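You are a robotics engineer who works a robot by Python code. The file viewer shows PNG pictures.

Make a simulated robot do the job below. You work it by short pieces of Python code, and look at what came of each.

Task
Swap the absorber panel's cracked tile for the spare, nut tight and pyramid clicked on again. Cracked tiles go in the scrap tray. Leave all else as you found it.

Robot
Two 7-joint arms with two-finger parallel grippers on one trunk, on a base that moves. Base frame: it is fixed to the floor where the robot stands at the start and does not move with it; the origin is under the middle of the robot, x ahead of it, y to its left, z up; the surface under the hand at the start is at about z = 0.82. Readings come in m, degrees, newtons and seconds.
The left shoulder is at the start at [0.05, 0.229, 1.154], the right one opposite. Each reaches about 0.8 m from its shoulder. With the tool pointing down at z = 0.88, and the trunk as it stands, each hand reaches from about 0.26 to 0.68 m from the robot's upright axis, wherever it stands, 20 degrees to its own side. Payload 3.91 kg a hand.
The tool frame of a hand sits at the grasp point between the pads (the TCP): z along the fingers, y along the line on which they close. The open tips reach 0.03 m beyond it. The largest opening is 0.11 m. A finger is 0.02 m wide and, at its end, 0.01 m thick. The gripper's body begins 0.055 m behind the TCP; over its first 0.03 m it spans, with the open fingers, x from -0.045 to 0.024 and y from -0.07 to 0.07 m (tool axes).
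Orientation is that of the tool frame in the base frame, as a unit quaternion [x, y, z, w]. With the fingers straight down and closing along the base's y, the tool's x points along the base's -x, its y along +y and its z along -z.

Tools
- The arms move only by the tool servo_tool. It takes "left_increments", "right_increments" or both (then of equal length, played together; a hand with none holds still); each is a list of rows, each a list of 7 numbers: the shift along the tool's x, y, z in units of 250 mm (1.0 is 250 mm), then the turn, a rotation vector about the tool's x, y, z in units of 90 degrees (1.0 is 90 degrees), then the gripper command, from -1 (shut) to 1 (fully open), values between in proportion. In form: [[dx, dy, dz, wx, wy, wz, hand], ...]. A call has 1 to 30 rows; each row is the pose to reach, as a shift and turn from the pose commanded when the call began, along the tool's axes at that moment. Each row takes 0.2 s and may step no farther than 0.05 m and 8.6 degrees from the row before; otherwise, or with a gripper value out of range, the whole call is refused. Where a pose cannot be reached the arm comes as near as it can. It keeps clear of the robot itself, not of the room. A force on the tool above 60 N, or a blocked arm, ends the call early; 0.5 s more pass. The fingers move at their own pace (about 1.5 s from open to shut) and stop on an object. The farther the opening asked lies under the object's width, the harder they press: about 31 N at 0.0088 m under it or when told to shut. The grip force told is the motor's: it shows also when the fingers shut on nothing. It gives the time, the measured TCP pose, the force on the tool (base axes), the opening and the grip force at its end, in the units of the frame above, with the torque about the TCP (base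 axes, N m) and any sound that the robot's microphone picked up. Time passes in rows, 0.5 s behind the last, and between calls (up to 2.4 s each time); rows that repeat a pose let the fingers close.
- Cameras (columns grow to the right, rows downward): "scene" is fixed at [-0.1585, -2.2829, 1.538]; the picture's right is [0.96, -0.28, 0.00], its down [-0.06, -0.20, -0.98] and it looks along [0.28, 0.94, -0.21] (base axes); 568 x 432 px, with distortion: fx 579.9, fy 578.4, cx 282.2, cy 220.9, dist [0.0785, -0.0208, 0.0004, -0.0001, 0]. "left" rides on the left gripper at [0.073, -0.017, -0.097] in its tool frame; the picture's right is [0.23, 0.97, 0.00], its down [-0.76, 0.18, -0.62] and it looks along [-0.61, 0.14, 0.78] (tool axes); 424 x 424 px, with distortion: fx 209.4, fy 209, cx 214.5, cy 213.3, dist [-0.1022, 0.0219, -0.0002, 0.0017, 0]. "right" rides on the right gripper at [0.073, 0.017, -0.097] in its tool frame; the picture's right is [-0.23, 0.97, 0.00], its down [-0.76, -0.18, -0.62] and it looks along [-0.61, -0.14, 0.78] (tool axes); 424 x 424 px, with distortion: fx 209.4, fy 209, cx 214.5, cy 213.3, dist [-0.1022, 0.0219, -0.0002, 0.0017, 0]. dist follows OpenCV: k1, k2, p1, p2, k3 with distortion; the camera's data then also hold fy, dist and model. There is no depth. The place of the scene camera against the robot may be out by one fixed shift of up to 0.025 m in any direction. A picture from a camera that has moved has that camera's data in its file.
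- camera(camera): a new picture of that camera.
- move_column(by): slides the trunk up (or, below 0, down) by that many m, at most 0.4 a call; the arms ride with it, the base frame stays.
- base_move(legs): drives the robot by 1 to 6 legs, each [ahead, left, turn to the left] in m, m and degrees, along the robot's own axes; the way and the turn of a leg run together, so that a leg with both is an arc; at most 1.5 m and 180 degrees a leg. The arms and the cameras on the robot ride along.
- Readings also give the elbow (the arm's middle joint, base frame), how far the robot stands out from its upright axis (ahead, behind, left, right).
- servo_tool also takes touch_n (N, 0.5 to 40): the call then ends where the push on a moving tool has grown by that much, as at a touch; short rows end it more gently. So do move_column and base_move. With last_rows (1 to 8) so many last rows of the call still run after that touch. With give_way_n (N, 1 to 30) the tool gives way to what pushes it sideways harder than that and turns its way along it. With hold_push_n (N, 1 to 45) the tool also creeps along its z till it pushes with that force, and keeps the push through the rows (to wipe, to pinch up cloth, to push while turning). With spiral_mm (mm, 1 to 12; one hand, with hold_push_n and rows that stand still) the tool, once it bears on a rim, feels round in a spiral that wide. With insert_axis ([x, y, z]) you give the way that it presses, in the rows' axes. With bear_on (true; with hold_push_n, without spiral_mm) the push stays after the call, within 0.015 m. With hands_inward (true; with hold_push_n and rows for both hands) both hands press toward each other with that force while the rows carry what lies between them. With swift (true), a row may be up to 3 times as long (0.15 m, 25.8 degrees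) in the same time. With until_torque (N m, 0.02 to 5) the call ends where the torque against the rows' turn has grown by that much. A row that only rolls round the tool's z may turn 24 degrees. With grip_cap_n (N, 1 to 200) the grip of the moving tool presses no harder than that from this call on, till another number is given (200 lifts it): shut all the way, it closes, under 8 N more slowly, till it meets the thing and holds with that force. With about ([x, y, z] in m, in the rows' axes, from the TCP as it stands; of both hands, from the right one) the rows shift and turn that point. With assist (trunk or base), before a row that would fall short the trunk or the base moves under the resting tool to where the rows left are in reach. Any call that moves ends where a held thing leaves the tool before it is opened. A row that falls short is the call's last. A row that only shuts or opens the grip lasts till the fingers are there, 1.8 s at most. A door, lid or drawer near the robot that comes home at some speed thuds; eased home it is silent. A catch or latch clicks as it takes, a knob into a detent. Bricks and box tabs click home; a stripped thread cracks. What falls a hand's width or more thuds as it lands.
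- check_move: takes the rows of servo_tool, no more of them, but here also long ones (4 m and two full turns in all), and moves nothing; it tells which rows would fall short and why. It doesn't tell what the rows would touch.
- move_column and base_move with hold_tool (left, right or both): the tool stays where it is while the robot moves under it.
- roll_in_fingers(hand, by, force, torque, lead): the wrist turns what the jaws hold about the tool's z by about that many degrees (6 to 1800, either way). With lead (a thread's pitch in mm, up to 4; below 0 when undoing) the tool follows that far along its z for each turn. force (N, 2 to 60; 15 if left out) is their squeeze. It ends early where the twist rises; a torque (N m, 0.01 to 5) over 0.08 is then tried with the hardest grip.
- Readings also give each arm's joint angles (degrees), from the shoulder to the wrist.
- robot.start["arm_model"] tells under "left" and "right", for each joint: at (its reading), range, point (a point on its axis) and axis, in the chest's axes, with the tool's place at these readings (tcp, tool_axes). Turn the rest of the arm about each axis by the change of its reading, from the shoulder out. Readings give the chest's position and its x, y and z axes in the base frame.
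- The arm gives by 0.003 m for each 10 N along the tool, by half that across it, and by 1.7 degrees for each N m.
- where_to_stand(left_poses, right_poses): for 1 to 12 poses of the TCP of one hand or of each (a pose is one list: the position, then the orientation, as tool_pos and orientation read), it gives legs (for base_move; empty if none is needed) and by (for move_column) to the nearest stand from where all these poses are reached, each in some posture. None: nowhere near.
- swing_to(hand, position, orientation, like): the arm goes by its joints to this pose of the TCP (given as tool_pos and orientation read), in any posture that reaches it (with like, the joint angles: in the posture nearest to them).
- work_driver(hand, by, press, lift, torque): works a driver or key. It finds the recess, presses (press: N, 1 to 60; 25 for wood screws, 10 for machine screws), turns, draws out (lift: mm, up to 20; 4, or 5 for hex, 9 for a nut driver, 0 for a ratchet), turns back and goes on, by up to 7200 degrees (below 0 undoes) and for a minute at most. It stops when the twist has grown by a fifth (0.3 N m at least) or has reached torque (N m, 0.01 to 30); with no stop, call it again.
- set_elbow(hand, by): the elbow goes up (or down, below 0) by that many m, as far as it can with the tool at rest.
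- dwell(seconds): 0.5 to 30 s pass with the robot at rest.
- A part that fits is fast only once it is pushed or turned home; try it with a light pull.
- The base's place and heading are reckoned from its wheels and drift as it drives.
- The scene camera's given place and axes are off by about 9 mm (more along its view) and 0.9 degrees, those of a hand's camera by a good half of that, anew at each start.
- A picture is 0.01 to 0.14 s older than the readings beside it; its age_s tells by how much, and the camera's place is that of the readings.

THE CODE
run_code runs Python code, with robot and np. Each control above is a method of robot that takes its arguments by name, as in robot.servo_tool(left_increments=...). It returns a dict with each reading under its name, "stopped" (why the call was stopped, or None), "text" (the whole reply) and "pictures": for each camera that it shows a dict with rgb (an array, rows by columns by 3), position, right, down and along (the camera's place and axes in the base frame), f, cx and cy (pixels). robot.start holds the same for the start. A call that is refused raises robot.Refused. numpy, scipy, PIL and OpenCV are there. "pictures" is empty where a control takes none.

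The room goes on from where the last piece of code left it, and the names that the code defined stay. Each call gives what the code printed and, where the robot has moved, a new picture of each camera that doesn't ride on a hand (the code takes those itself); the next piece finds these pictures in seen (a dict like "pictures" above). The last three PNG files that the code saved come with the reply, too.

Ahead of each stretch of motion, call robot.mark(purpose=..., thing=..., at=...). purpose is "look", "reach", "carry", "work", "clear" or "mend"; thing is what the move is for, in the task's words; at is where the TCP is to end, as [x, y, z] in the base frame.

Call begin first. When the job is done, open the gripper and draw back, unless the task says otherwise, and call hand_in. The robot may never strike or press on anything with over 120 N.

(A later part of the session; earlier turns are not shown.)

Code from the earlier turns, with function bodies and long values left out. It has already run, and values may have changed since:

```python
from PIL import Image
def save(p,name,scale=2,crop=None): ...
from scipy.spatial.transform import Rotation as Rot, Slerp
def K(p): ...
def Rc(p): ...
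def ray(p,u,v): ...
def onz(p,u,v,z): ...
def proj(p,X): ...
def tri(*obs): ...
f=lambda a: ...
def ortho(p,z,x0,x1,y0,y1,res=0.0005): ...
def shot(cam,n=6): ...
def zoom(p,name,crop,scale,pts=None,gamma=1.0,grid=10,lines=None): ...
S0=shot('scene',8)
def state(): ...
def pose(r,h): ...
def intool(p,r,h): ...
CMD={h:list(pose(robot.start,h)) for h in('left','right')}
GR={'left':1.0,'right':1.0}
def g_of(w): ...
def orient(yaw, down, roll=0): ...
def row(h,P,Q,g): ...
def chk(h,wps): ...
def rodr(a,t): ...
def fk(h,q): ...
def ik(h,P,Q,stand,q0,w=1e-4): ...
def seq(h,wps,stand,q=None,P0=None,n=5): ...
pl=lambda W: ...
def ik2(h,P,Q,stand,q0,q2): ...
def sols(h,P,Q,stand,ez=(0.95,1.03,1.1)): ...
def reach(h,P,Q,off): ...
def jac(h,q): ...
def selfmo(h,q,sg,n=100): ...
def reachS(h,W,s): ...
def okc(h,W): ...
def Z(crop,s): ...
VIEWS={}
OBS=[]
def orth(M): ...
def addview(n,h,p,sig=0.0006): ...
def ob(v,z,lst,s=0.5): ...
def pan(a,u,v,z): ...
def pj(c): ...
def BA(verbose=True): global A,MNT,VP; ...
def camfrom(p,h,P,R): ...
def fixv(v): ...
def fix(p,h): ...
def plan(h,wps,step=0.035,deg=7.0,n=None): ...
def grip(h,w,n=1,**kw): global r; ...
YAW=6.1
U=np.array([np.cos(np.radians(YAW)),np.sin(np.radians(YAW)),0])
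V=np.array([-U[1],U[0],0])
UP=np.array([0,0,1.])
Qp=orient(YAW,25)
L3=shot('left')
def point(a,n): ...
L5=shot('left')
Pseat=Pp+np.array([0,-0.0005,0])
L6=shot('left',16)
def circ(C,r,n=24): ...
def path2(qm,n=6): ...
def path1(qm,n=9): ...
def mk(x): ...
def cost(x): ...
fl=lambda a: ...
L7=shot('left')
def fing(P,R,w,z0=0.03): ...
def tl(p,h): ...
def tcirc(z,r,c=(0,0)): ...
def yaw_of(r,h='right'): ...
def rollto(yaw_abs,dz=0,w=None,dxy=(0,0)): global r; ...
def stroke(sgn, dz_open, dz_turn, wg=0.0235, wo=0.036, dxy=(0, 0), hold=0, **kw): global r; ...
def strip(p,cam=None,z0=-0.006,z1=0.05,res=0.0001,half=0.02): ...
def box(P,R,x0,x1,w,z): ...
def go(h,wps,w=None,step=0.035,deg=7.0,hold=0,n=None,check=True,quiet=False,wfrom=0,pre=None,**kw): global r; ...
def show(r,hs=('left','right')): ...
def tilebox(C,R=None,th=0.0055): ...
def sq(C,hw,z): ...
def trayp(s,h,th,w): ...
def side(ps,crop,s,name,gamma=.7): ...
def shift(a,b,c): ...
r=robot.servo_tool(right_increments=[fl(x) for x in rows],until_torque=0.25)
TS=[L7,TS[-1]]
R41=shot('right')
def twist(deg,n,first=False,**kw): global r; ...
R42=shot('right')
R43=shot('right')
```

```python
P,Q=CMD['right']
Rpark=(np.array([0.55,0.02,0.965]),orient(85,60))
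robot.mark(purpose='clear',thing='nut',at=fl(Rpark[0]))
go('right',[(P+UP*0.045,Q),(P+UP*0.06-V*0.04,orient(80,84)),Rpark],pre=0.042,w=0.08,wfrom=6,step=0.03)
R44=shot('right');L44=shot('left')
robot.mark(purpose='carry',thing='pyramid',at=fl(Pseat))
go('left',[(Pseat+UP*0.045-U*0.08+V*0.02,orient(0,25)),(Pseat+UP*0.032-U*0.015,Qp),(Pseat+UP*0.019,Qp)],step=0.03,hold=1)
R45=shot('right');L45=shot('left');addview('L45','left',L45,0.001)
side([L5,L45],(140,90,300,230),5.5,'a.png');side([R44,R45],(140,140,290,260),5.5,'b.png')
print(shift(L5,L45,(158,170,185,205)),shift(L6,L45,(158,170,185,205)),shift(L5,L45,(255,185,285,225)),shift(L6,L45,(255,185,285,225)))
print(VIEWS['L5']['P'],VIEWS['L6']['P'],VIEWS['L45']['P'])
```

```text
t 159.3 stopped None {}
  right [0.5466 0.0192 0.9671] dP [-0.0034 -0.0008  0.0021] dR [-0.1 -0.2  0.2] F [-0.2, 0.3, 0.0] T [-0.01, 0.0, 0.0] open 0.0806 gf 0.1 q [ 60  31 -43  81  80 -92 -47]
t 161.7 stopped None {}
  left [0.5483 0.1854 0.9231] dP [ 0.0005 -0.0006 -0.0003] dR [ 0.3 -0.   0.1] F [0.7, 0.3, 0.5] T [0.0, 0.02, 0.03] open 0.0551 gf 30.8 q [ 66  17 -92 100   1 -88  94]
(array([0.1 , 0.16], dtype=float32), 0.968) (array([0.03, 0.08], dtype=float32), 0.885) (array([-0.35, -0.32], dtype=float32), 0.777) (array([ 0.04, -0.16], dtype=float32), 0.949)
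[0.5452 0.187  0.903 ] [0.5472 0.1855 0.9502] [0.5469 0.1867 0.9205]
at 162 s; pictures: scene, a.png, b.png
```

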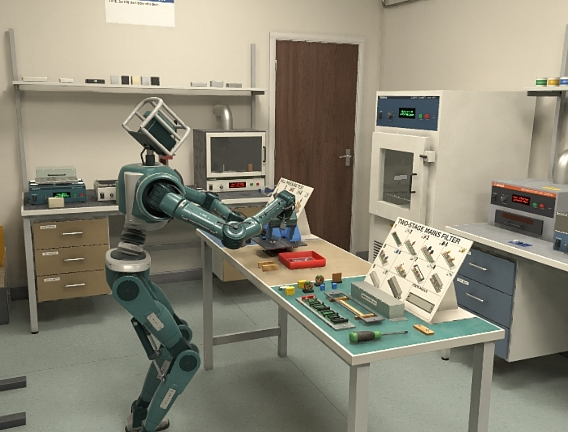

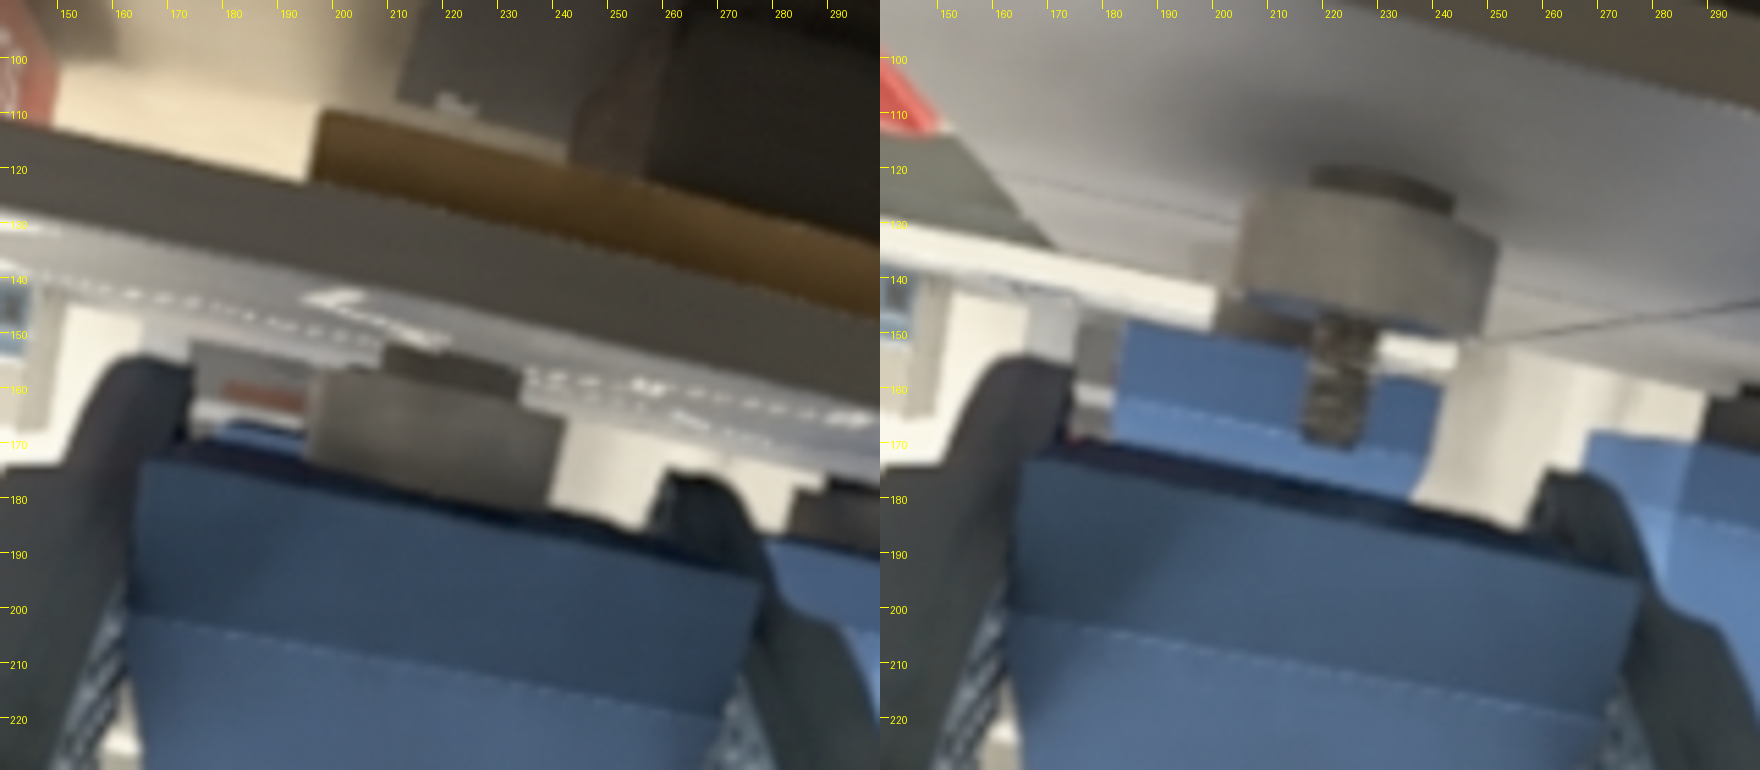

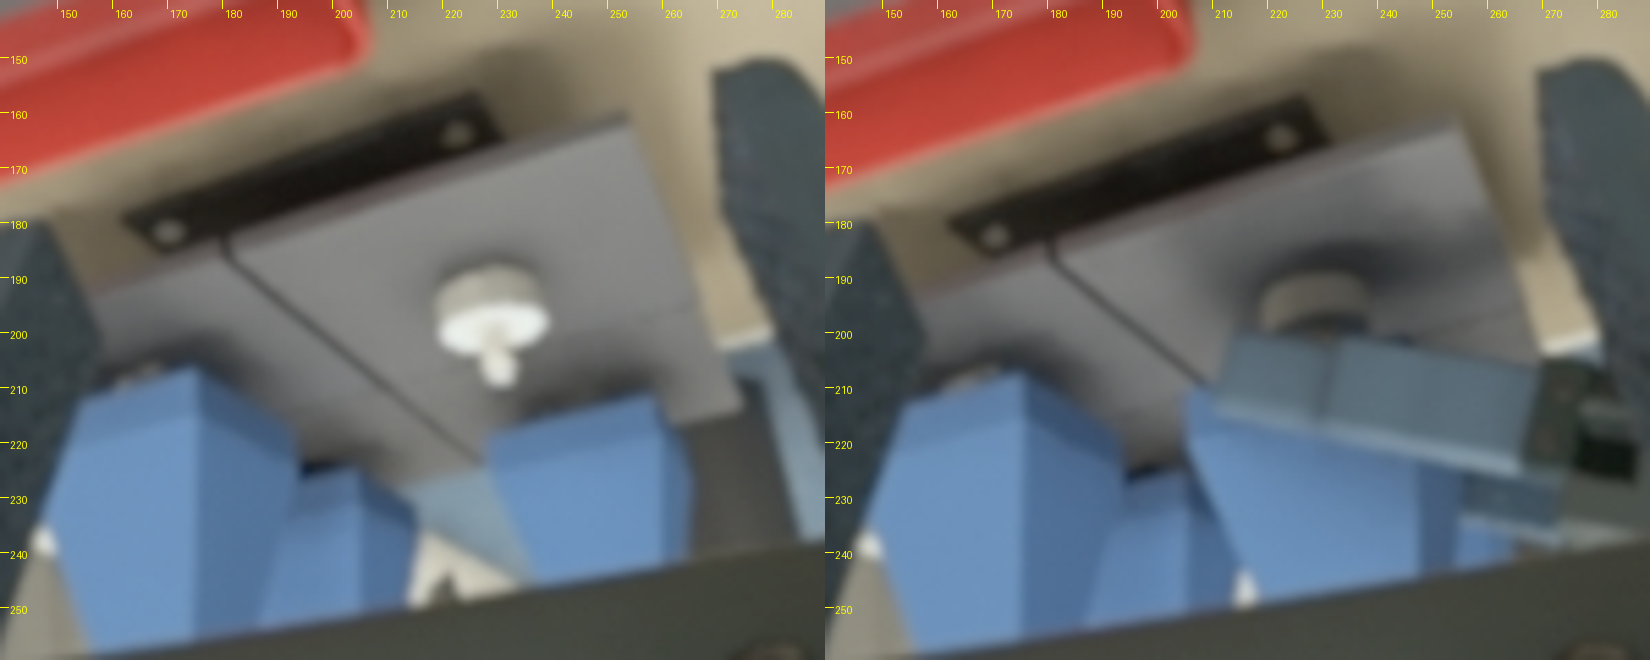

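```python
addview('R45','right',R45,0.0015)
ob('R45',Z((140,140),5.5),[(('g',-1,-1),1459-825,128),(('g',0,-1),1054-825,258),(('w','f1'),1304-825,93),(('s',1,-1,-1,-1,0),1020-825,369),(('s',1,-1,1,-1,0),906-825,404),(('ax','znut'),494,329),(('ax','ztop'),502,381)],0.6)
zoom(L45,'a.png',(90,50,424,240),4,gamma=.6)
BA()
def pyr(C):
    h=A['hw'];out=[[C+U*a*h+V*b*h+UP*z for a,b in[(-1,-1),(-1,1),(1,1),(1,-1),(-1,-1)]] for z in(A['s0'],A['s1'])]
    return out+[[C+U*a*h+V*b*h+UP*A['s0'],C+U*a*h+V*b*h+UP*A['s1'],C+U*a*.003+V*b*.003+UP*A['tip']] for a in(1,-1) for b in(1,-1)]
STUD=pan(A,-A['pitch']/2,-A['pitch']/2,0)
zoom(fixv('R45'),'b.png',(180,175,280,255),10,gamma=.7,lines=pyr(STUD+UP*0.0185-V*0.0015))
```

```text
px 0.6047(0.0005), py 0.2432(0.0004), pz 0.8749(0.0006), yaw 0.1052(0.0021), pitch 0.1022(0.0003), hw 0.0278(0.0001), s0 0.0157(0.0002), s1 0.0285(0.0002), tip 0.1309(0.0006), th 0.0054(0.0002), fw 0.0091(0.0002), fz 0.0266(0.0007), sx 0.4894(0.0006), sy 0.0036(0.0005), sz 0.8495(0.0007), syaw 0.1097(0.0040), k1u -0.0870(0.0003), k1v -0.0672(0.0002), k2u -0.0910(0.0003), k2v -0.0246(0.0002), k3u -0.0805(0.0003), k3v -0.0381(0.0002), k4u -0.0765(0.0003), k4v -0.0562(0.0002), fx 0.0018(0.0005), f1x 0.5522(0.0008), f1y 0.1778(0.0005), f1z 0.8195(0.0007), f2x 0.5396(0.0008), f2y 0.2967(0.0007), f2z 0.8195(0.0008), ztop 0.0286(0.0003), znut 0.0140(0.0003)
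yaw 6.027684870348068 6.2865258113235285 mounts [-0.0049  0.0011  0.0013  0.0004 -0.0047  0.005  -0.0041  0.0016  0.
 -0.0057 -0.0094  0.0003]
stud [0.5593 0.187  0.8749]
rms 1.1018498048752983
  bad ('L6', ('g', 0, -1)) [-1.3315 -0.1588]
  bad ('R45', ('s', 1, -1, 1, -1, 0)) [-9.0596  2.7185]
at 162 s; pictures: a.png, b.png
```

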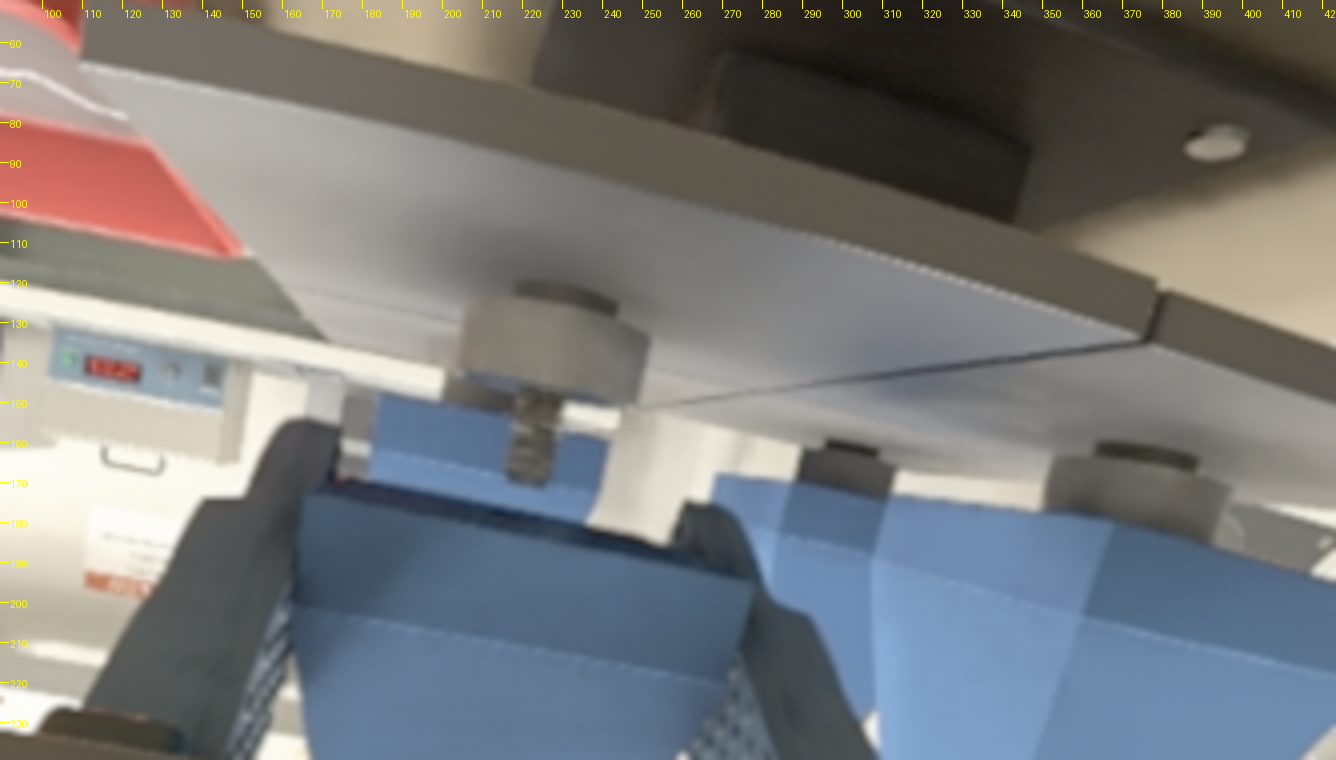

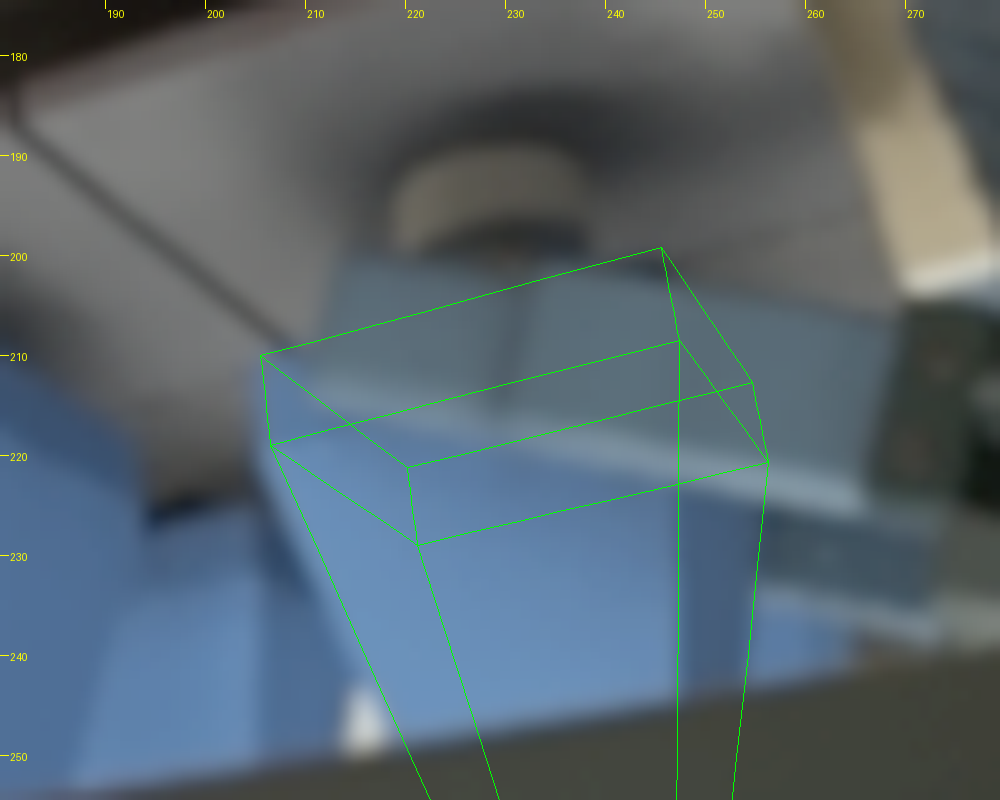

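```python
OBS[:]=[o for o in OBS if not(o[0]=='R45' and o[1]==('s',1,-1,1,-1,0))]
Pk=Pseat+V*0.0015-U*0.0007
go('left',[(Pk+UP*0.017,Qp),(Pk-UP*0.001,Qp)],n=10,touch_n=4)
CMD['left'][0][:2]=Pk[:2]
R46=shot('right');L46=shot('left')
side([L5,L46],(140,110,300,230),5.5,'a.png');zoom(fixv('R45')|{'rgb':R46['rgb']},'b.png',(180,175,280,255),10,gamma=.7,lines=pyr(STUD))
```

```text
t 164.5 stopped stopped in row 10 (left hand): the force on the tool changed by as much as was asked; the commanded pose now lies on the row's line, as far along as the tool got {'heard': 'snap'}
  left [0.5473 0.1856 0.9051] dP [ 0.0004 -0.0019  0.0017] dR [ 0.1  0.  -0.2] F [3.0, -2.2, -0.3] T [-0.09, 0.04, 0.0] open 0.0551 gf 30.6 q [ 64  17 -92  98  -1 -87  95]
at 165 s; pictures: scene, a.png, b.png
```

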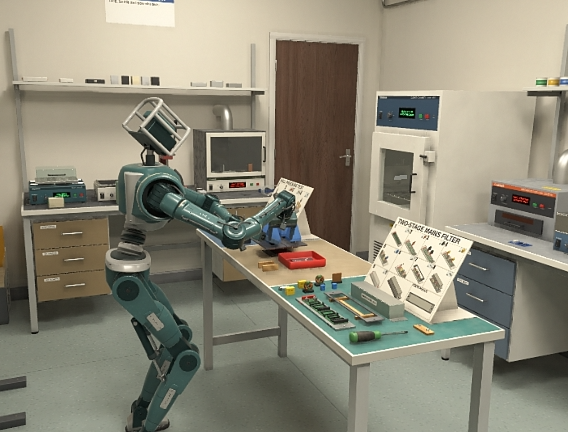

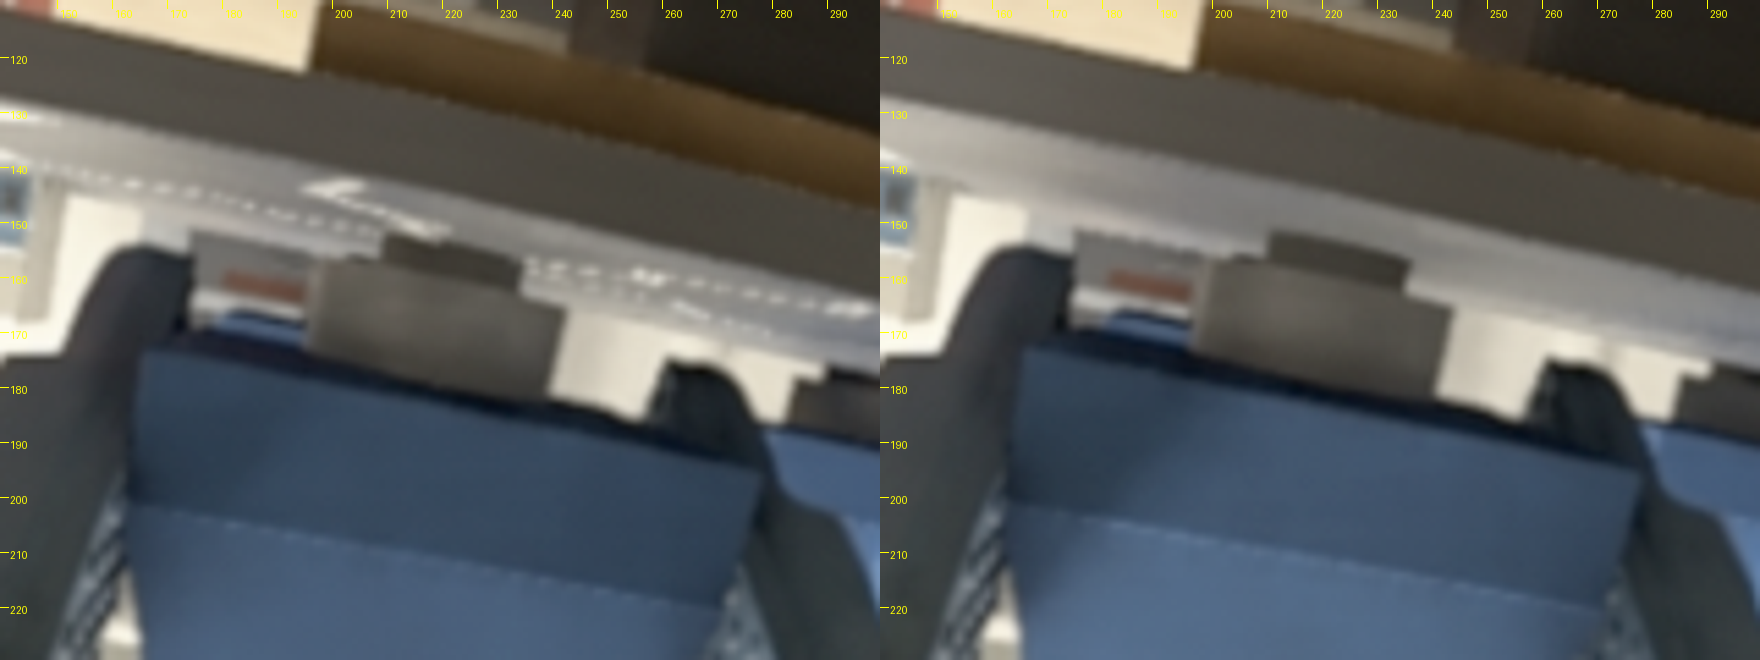

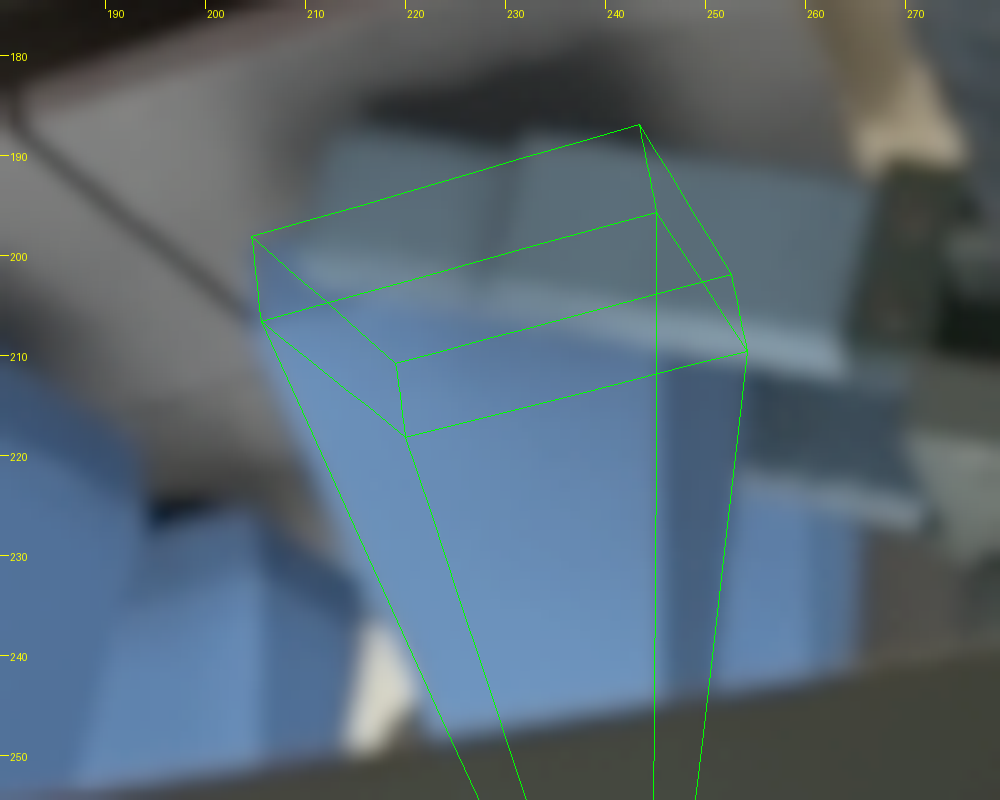

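```python
robot.mark(purpose='work',thing='pyramid (press home, light pull)',at=fl(Pk))
P=CMD['left'][0]+np.array([0.0004,-0.0003,0]);Pz0=P.copy()
go('left',[(P-UP*0.0011,Qp)],n=4,hold=2)
L47=shot('left')
go('left',[(P+UP*0.0005,Qp)],n=5,hold=3)
L48=shot('left')
for p in(L46,L47,L48): print(shift(L5,p,(190,104,250,126)),shift(L46,p,(158,170,185,205)))
```

```text
t 165.8 stopped None {}
  left [0.5473 0.1856 0.9051] dP [-0.     -0.0016  0.001 ] dR [ 0.1  0.  -0.2] F [2.72, -2.84, 2.78] T [-0.06, 0.03, 0.01] open 0.0551 gf 30.8 q [ 64  17 -92  98  -1 -87  95]
t 167.5 stopped None {}
  left [0.5473 0.1855 0.9051] dP [-0.     -0.0017 -0.0006] dR [ 0.1  0.  -0.2] F [2.71, -1.3, -0.99] T [-0.06, 0.0, -0.02] open 0.0551 gf 31.0 q [ 64  17 -92  98  -1 -87  95]
(array([ 0.93, -0.18], dtype=float32), 0.998) (array([0., 0.], dtype=float32), 1.0)
(array([ 0.92, -0.17], dtype=float32), 0.998) (array([-0.01,  0.  ], dtype=float32), 0.998)
(array([ 0.92, -0.17], dtype=float32), 0.998) (array([0.01, 0.  ], dtype=float32), 0.998)
at 168 s; pictures: scene
```

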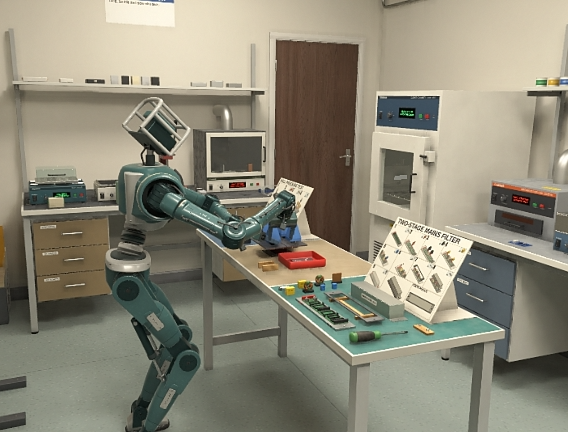

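```python
go('left',[(CMD['left'][0]+np.array([0.0005,-0.0003,0.0008]),Qp)],n=3,hold=3)
L49=shot('left');print(shift(L5,L49,(190,104,250,126)),shift(L46,L49,(158,170,185,205)))
```

```text
t 168.8 stopped None {}
  left [0.5473 0.1855 0.9051] dP [-0.0005 -0.0014 -0.0014] dR [ 0.1  0.  -0.2] F [3.5, -1.81, -2.56] T [-0.12, -0.02, -0.03] open 0.0551 gf 31.0 q [ 64  17 -92  98  -1 -87  95]
(array([ 0.96, -0.22], dtype=float32), 0.998) (array([ 0.01, -0.01], dtype=float32), 0.998)
at 169 s; pictures: scene
```

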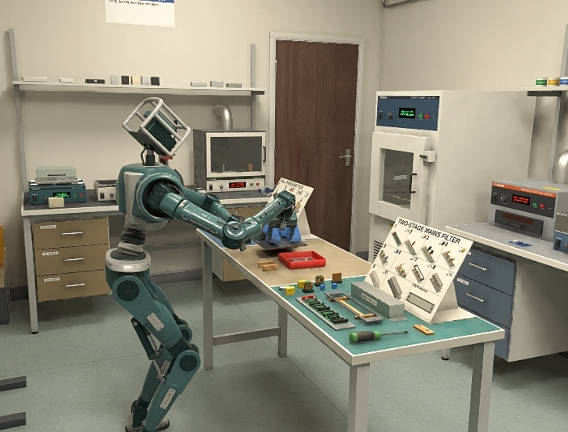

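```python
Pe=Pk-Qp.apply([0,0,0.10])+UP*0.008
robot.mark(purpose='clear',thing='pyramid',at=fl(Pe))
go('left',[(CMD['left'][0]+np.array([0,-0.0002,-0.0015]),Qp)],n=2)
go('left',[(Pe,Qp)],pre=0.08,step=0.025)
L50=shot('left');R50=shot('right');S50=shot('scene')
side([L3,L50],(100,40,424,260),2.8,'a.png');zoom(R50,'b.png',(0,0,424,300),2.5,gamma=.7,grid=20);side([S0,S50],(190,170,400,340),4.3,'c.png',gamma=.8)
```

```text
t 169.4 stopped None {}
  left [0.5473 0.1855 0.9051] dP [-0.0005 -0.0012  0.0001] dR [ 0.1  0.  -0.2] F [-0.7, 1.0, -0.1] T [-0.15, 0.04, -0.05] open 0.0551 gf 30.7 q [ 64  17 -92  98  -1 -87  95]
t 171.9 stopped None {}
  left [0.4572 0.1769 0.9524] dP [ 0.0004 -0.0009 -0.0023] dR [ 0.2 -0.  -0.2] F [0.2, 0.5, 0.0] T [0.01, 0.0, -0.02] open 0.0805 gf 0.1 q [  64   16  -91  118   -1 -107   94]
at 172 s; pictures: scene, a.png, b.png, c.png
```

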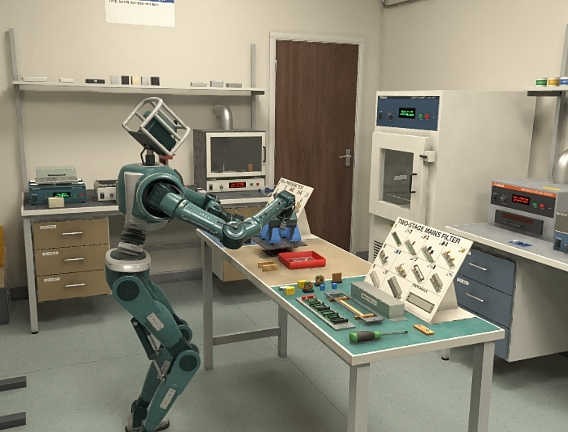

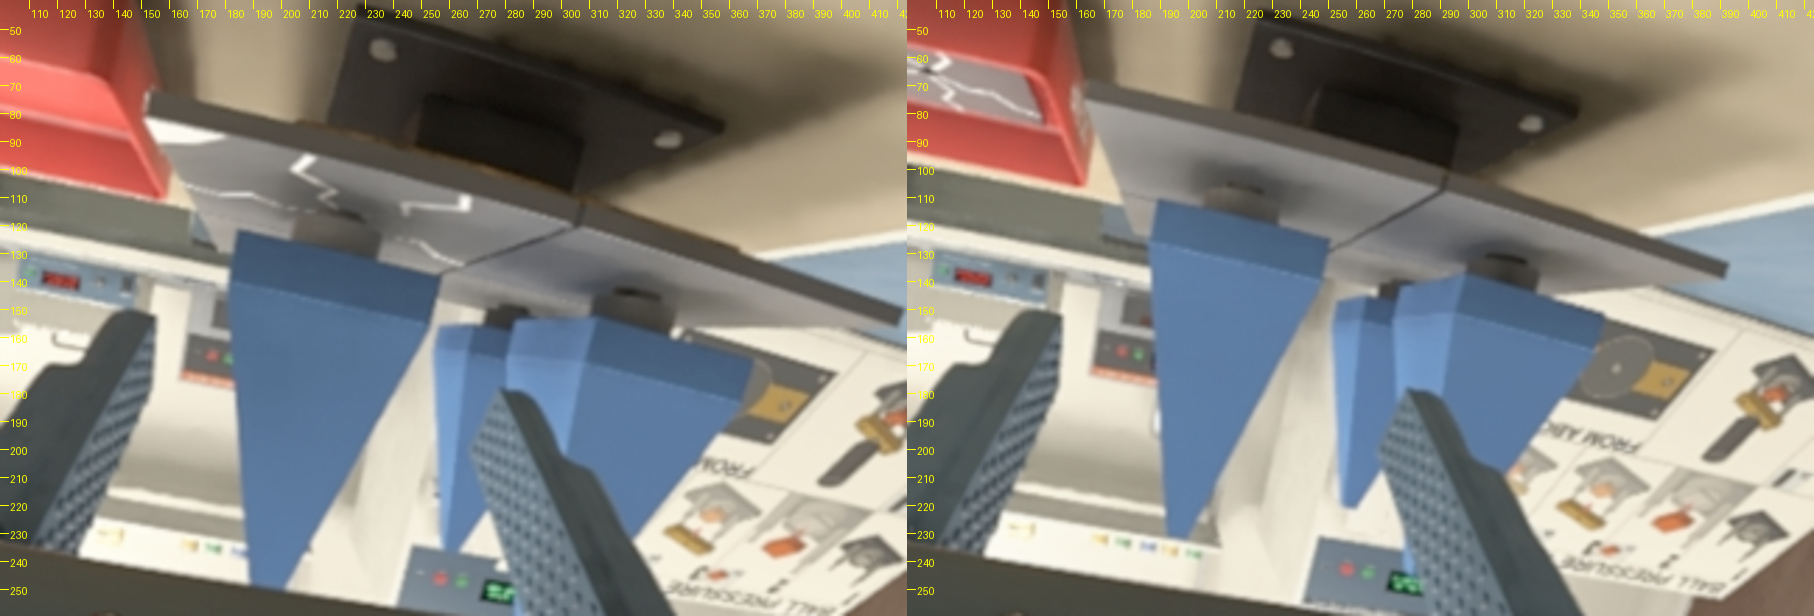

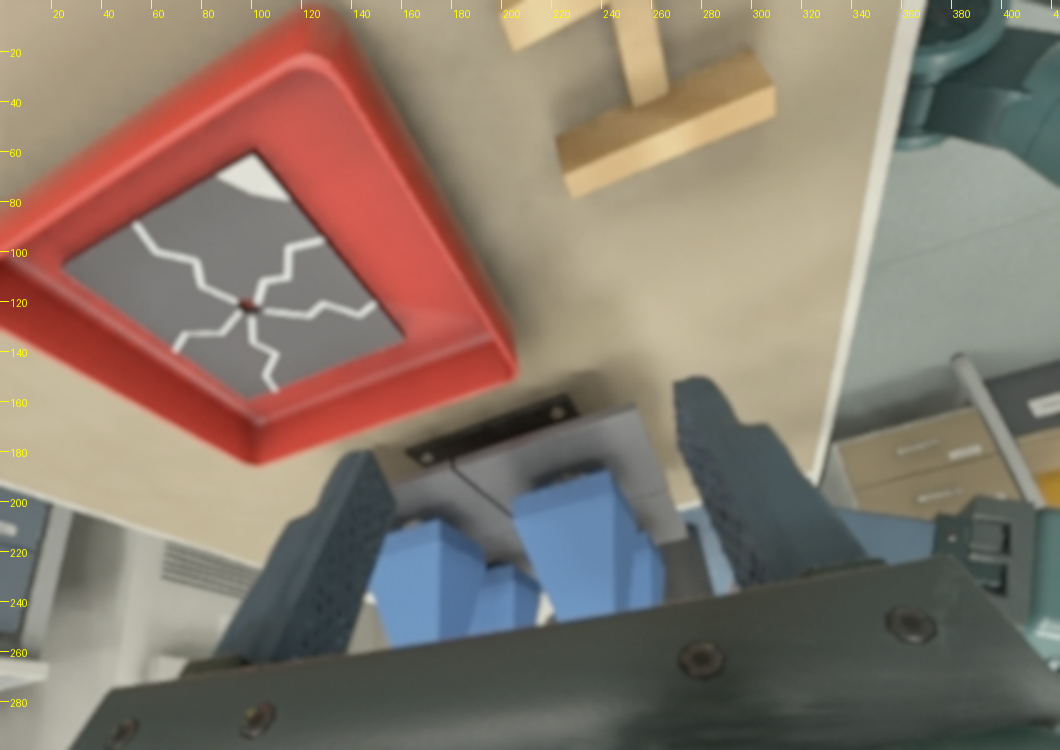

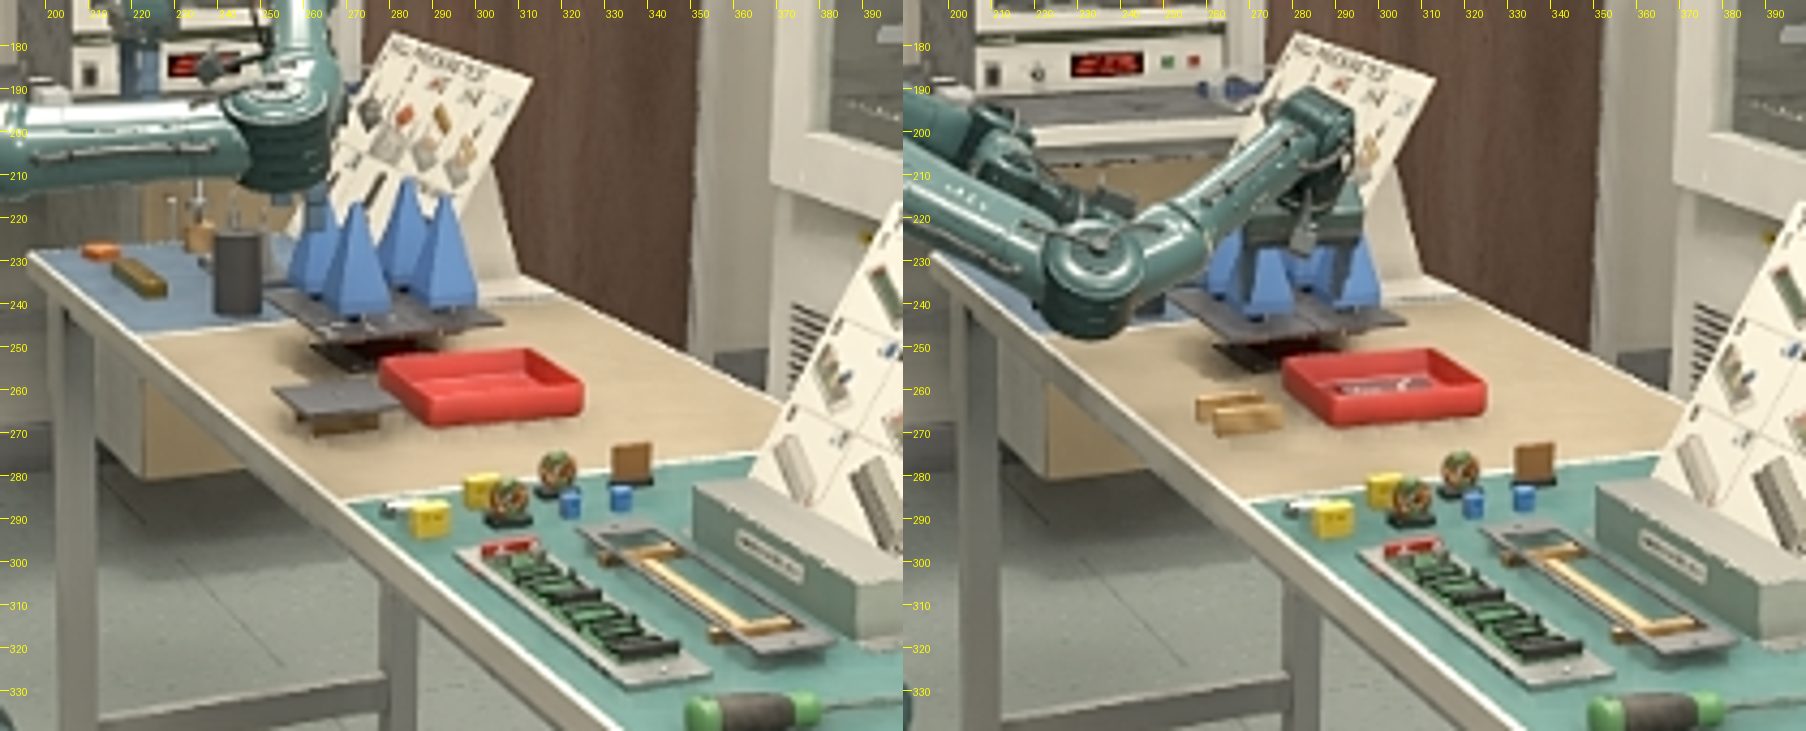

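```python
zoom(fixv('R45')|{'rgb':R50['rgb']},'b.png',(140,165,280,260),8,gamma=.7,lines=[l for C in(STUD,STUD+U*A['pitch']) for l in pyr(C)[:1]])
Pf=np.array([0.42,0.23,1.04]);robot.mark(purpose='clear',thing='absorber panel',at=fl(Pf))
go('left',[(Pf,orient(-15,48))],w=0.11)
L51=shot('left');Image.fromarray(L51['rgb'][:290][::-1,::-1]).resize((1060,725),Image.BICUBIC).save('a.png')
```

```text
t 173.9 stopped None {}
  left [0.4163 0.229  1.0382] dP [-0.0037 -0.001  -0.0018] dR [-0.2 -0.3  0. ] F [0.2, 0.9, -0.4] T [-0.05, 0.02, 0.01] open 0.11 gf 0.0 q [ 73  34 -67 134  46 -99  71]
at 174 s; pictures: scene, b.png, a.png
```

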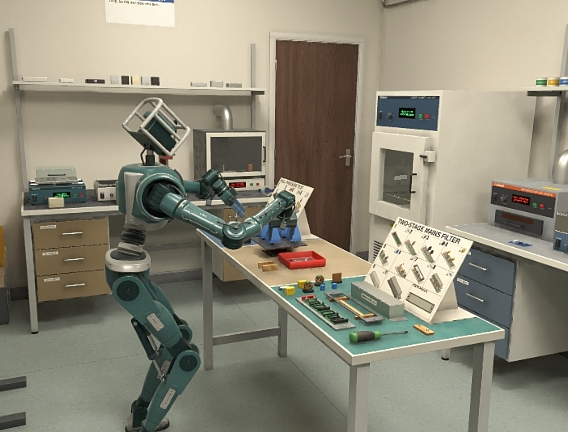

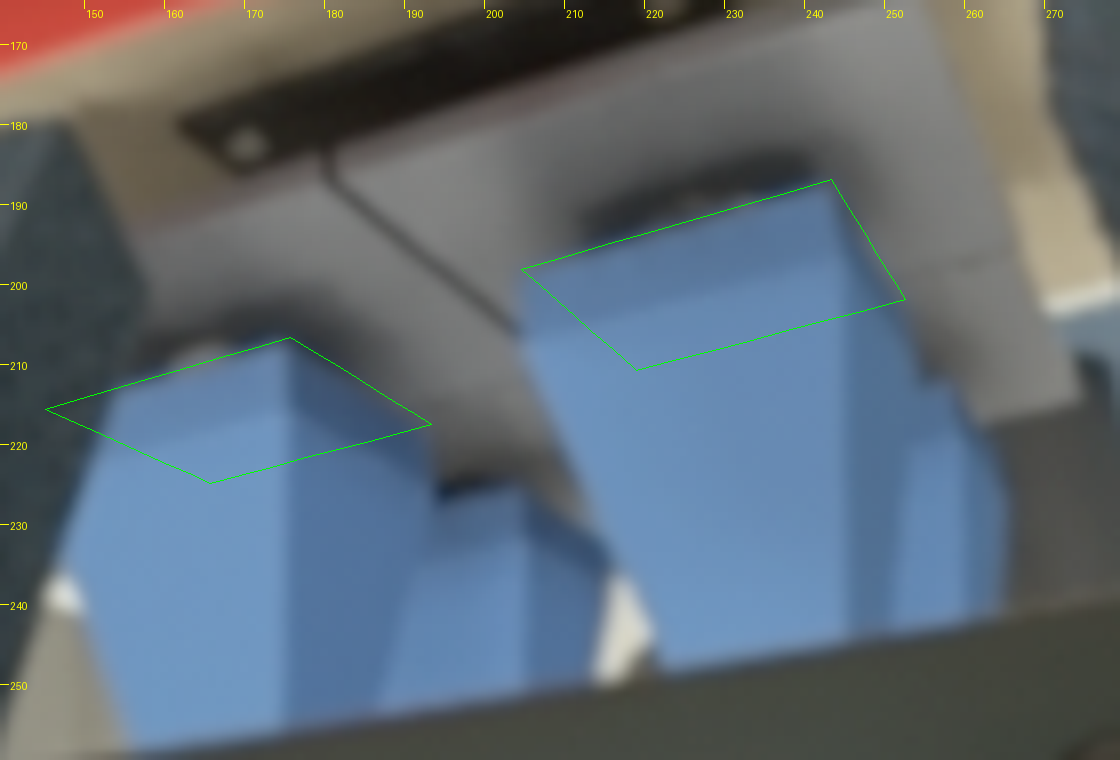

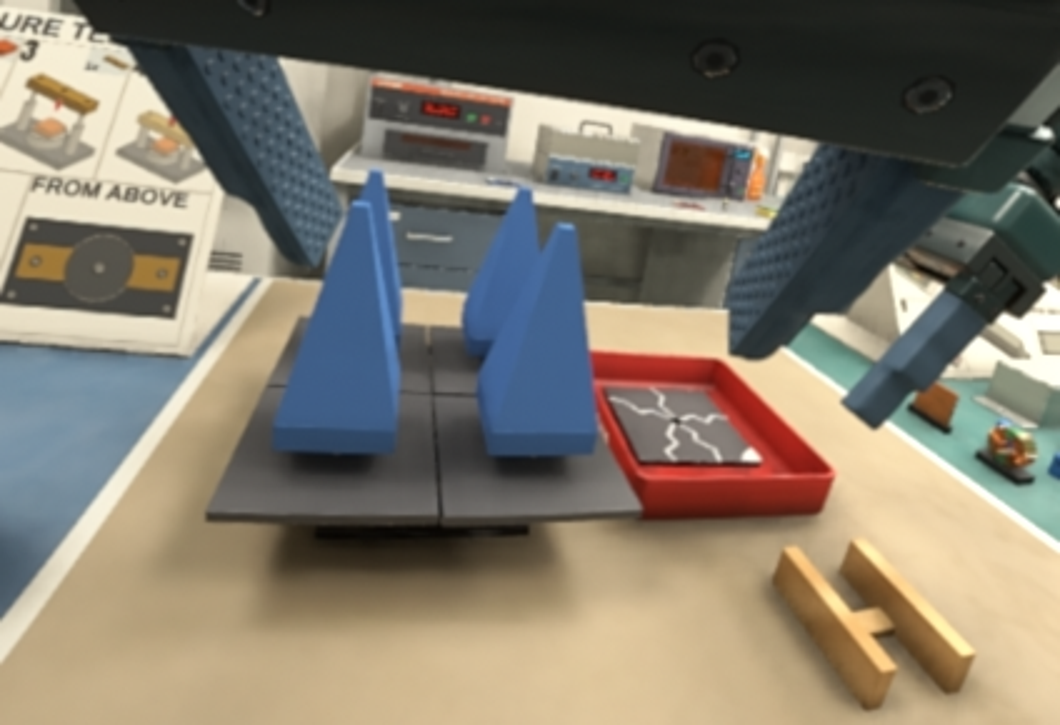

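Request:
hand_in()

```text
Handed in.
```

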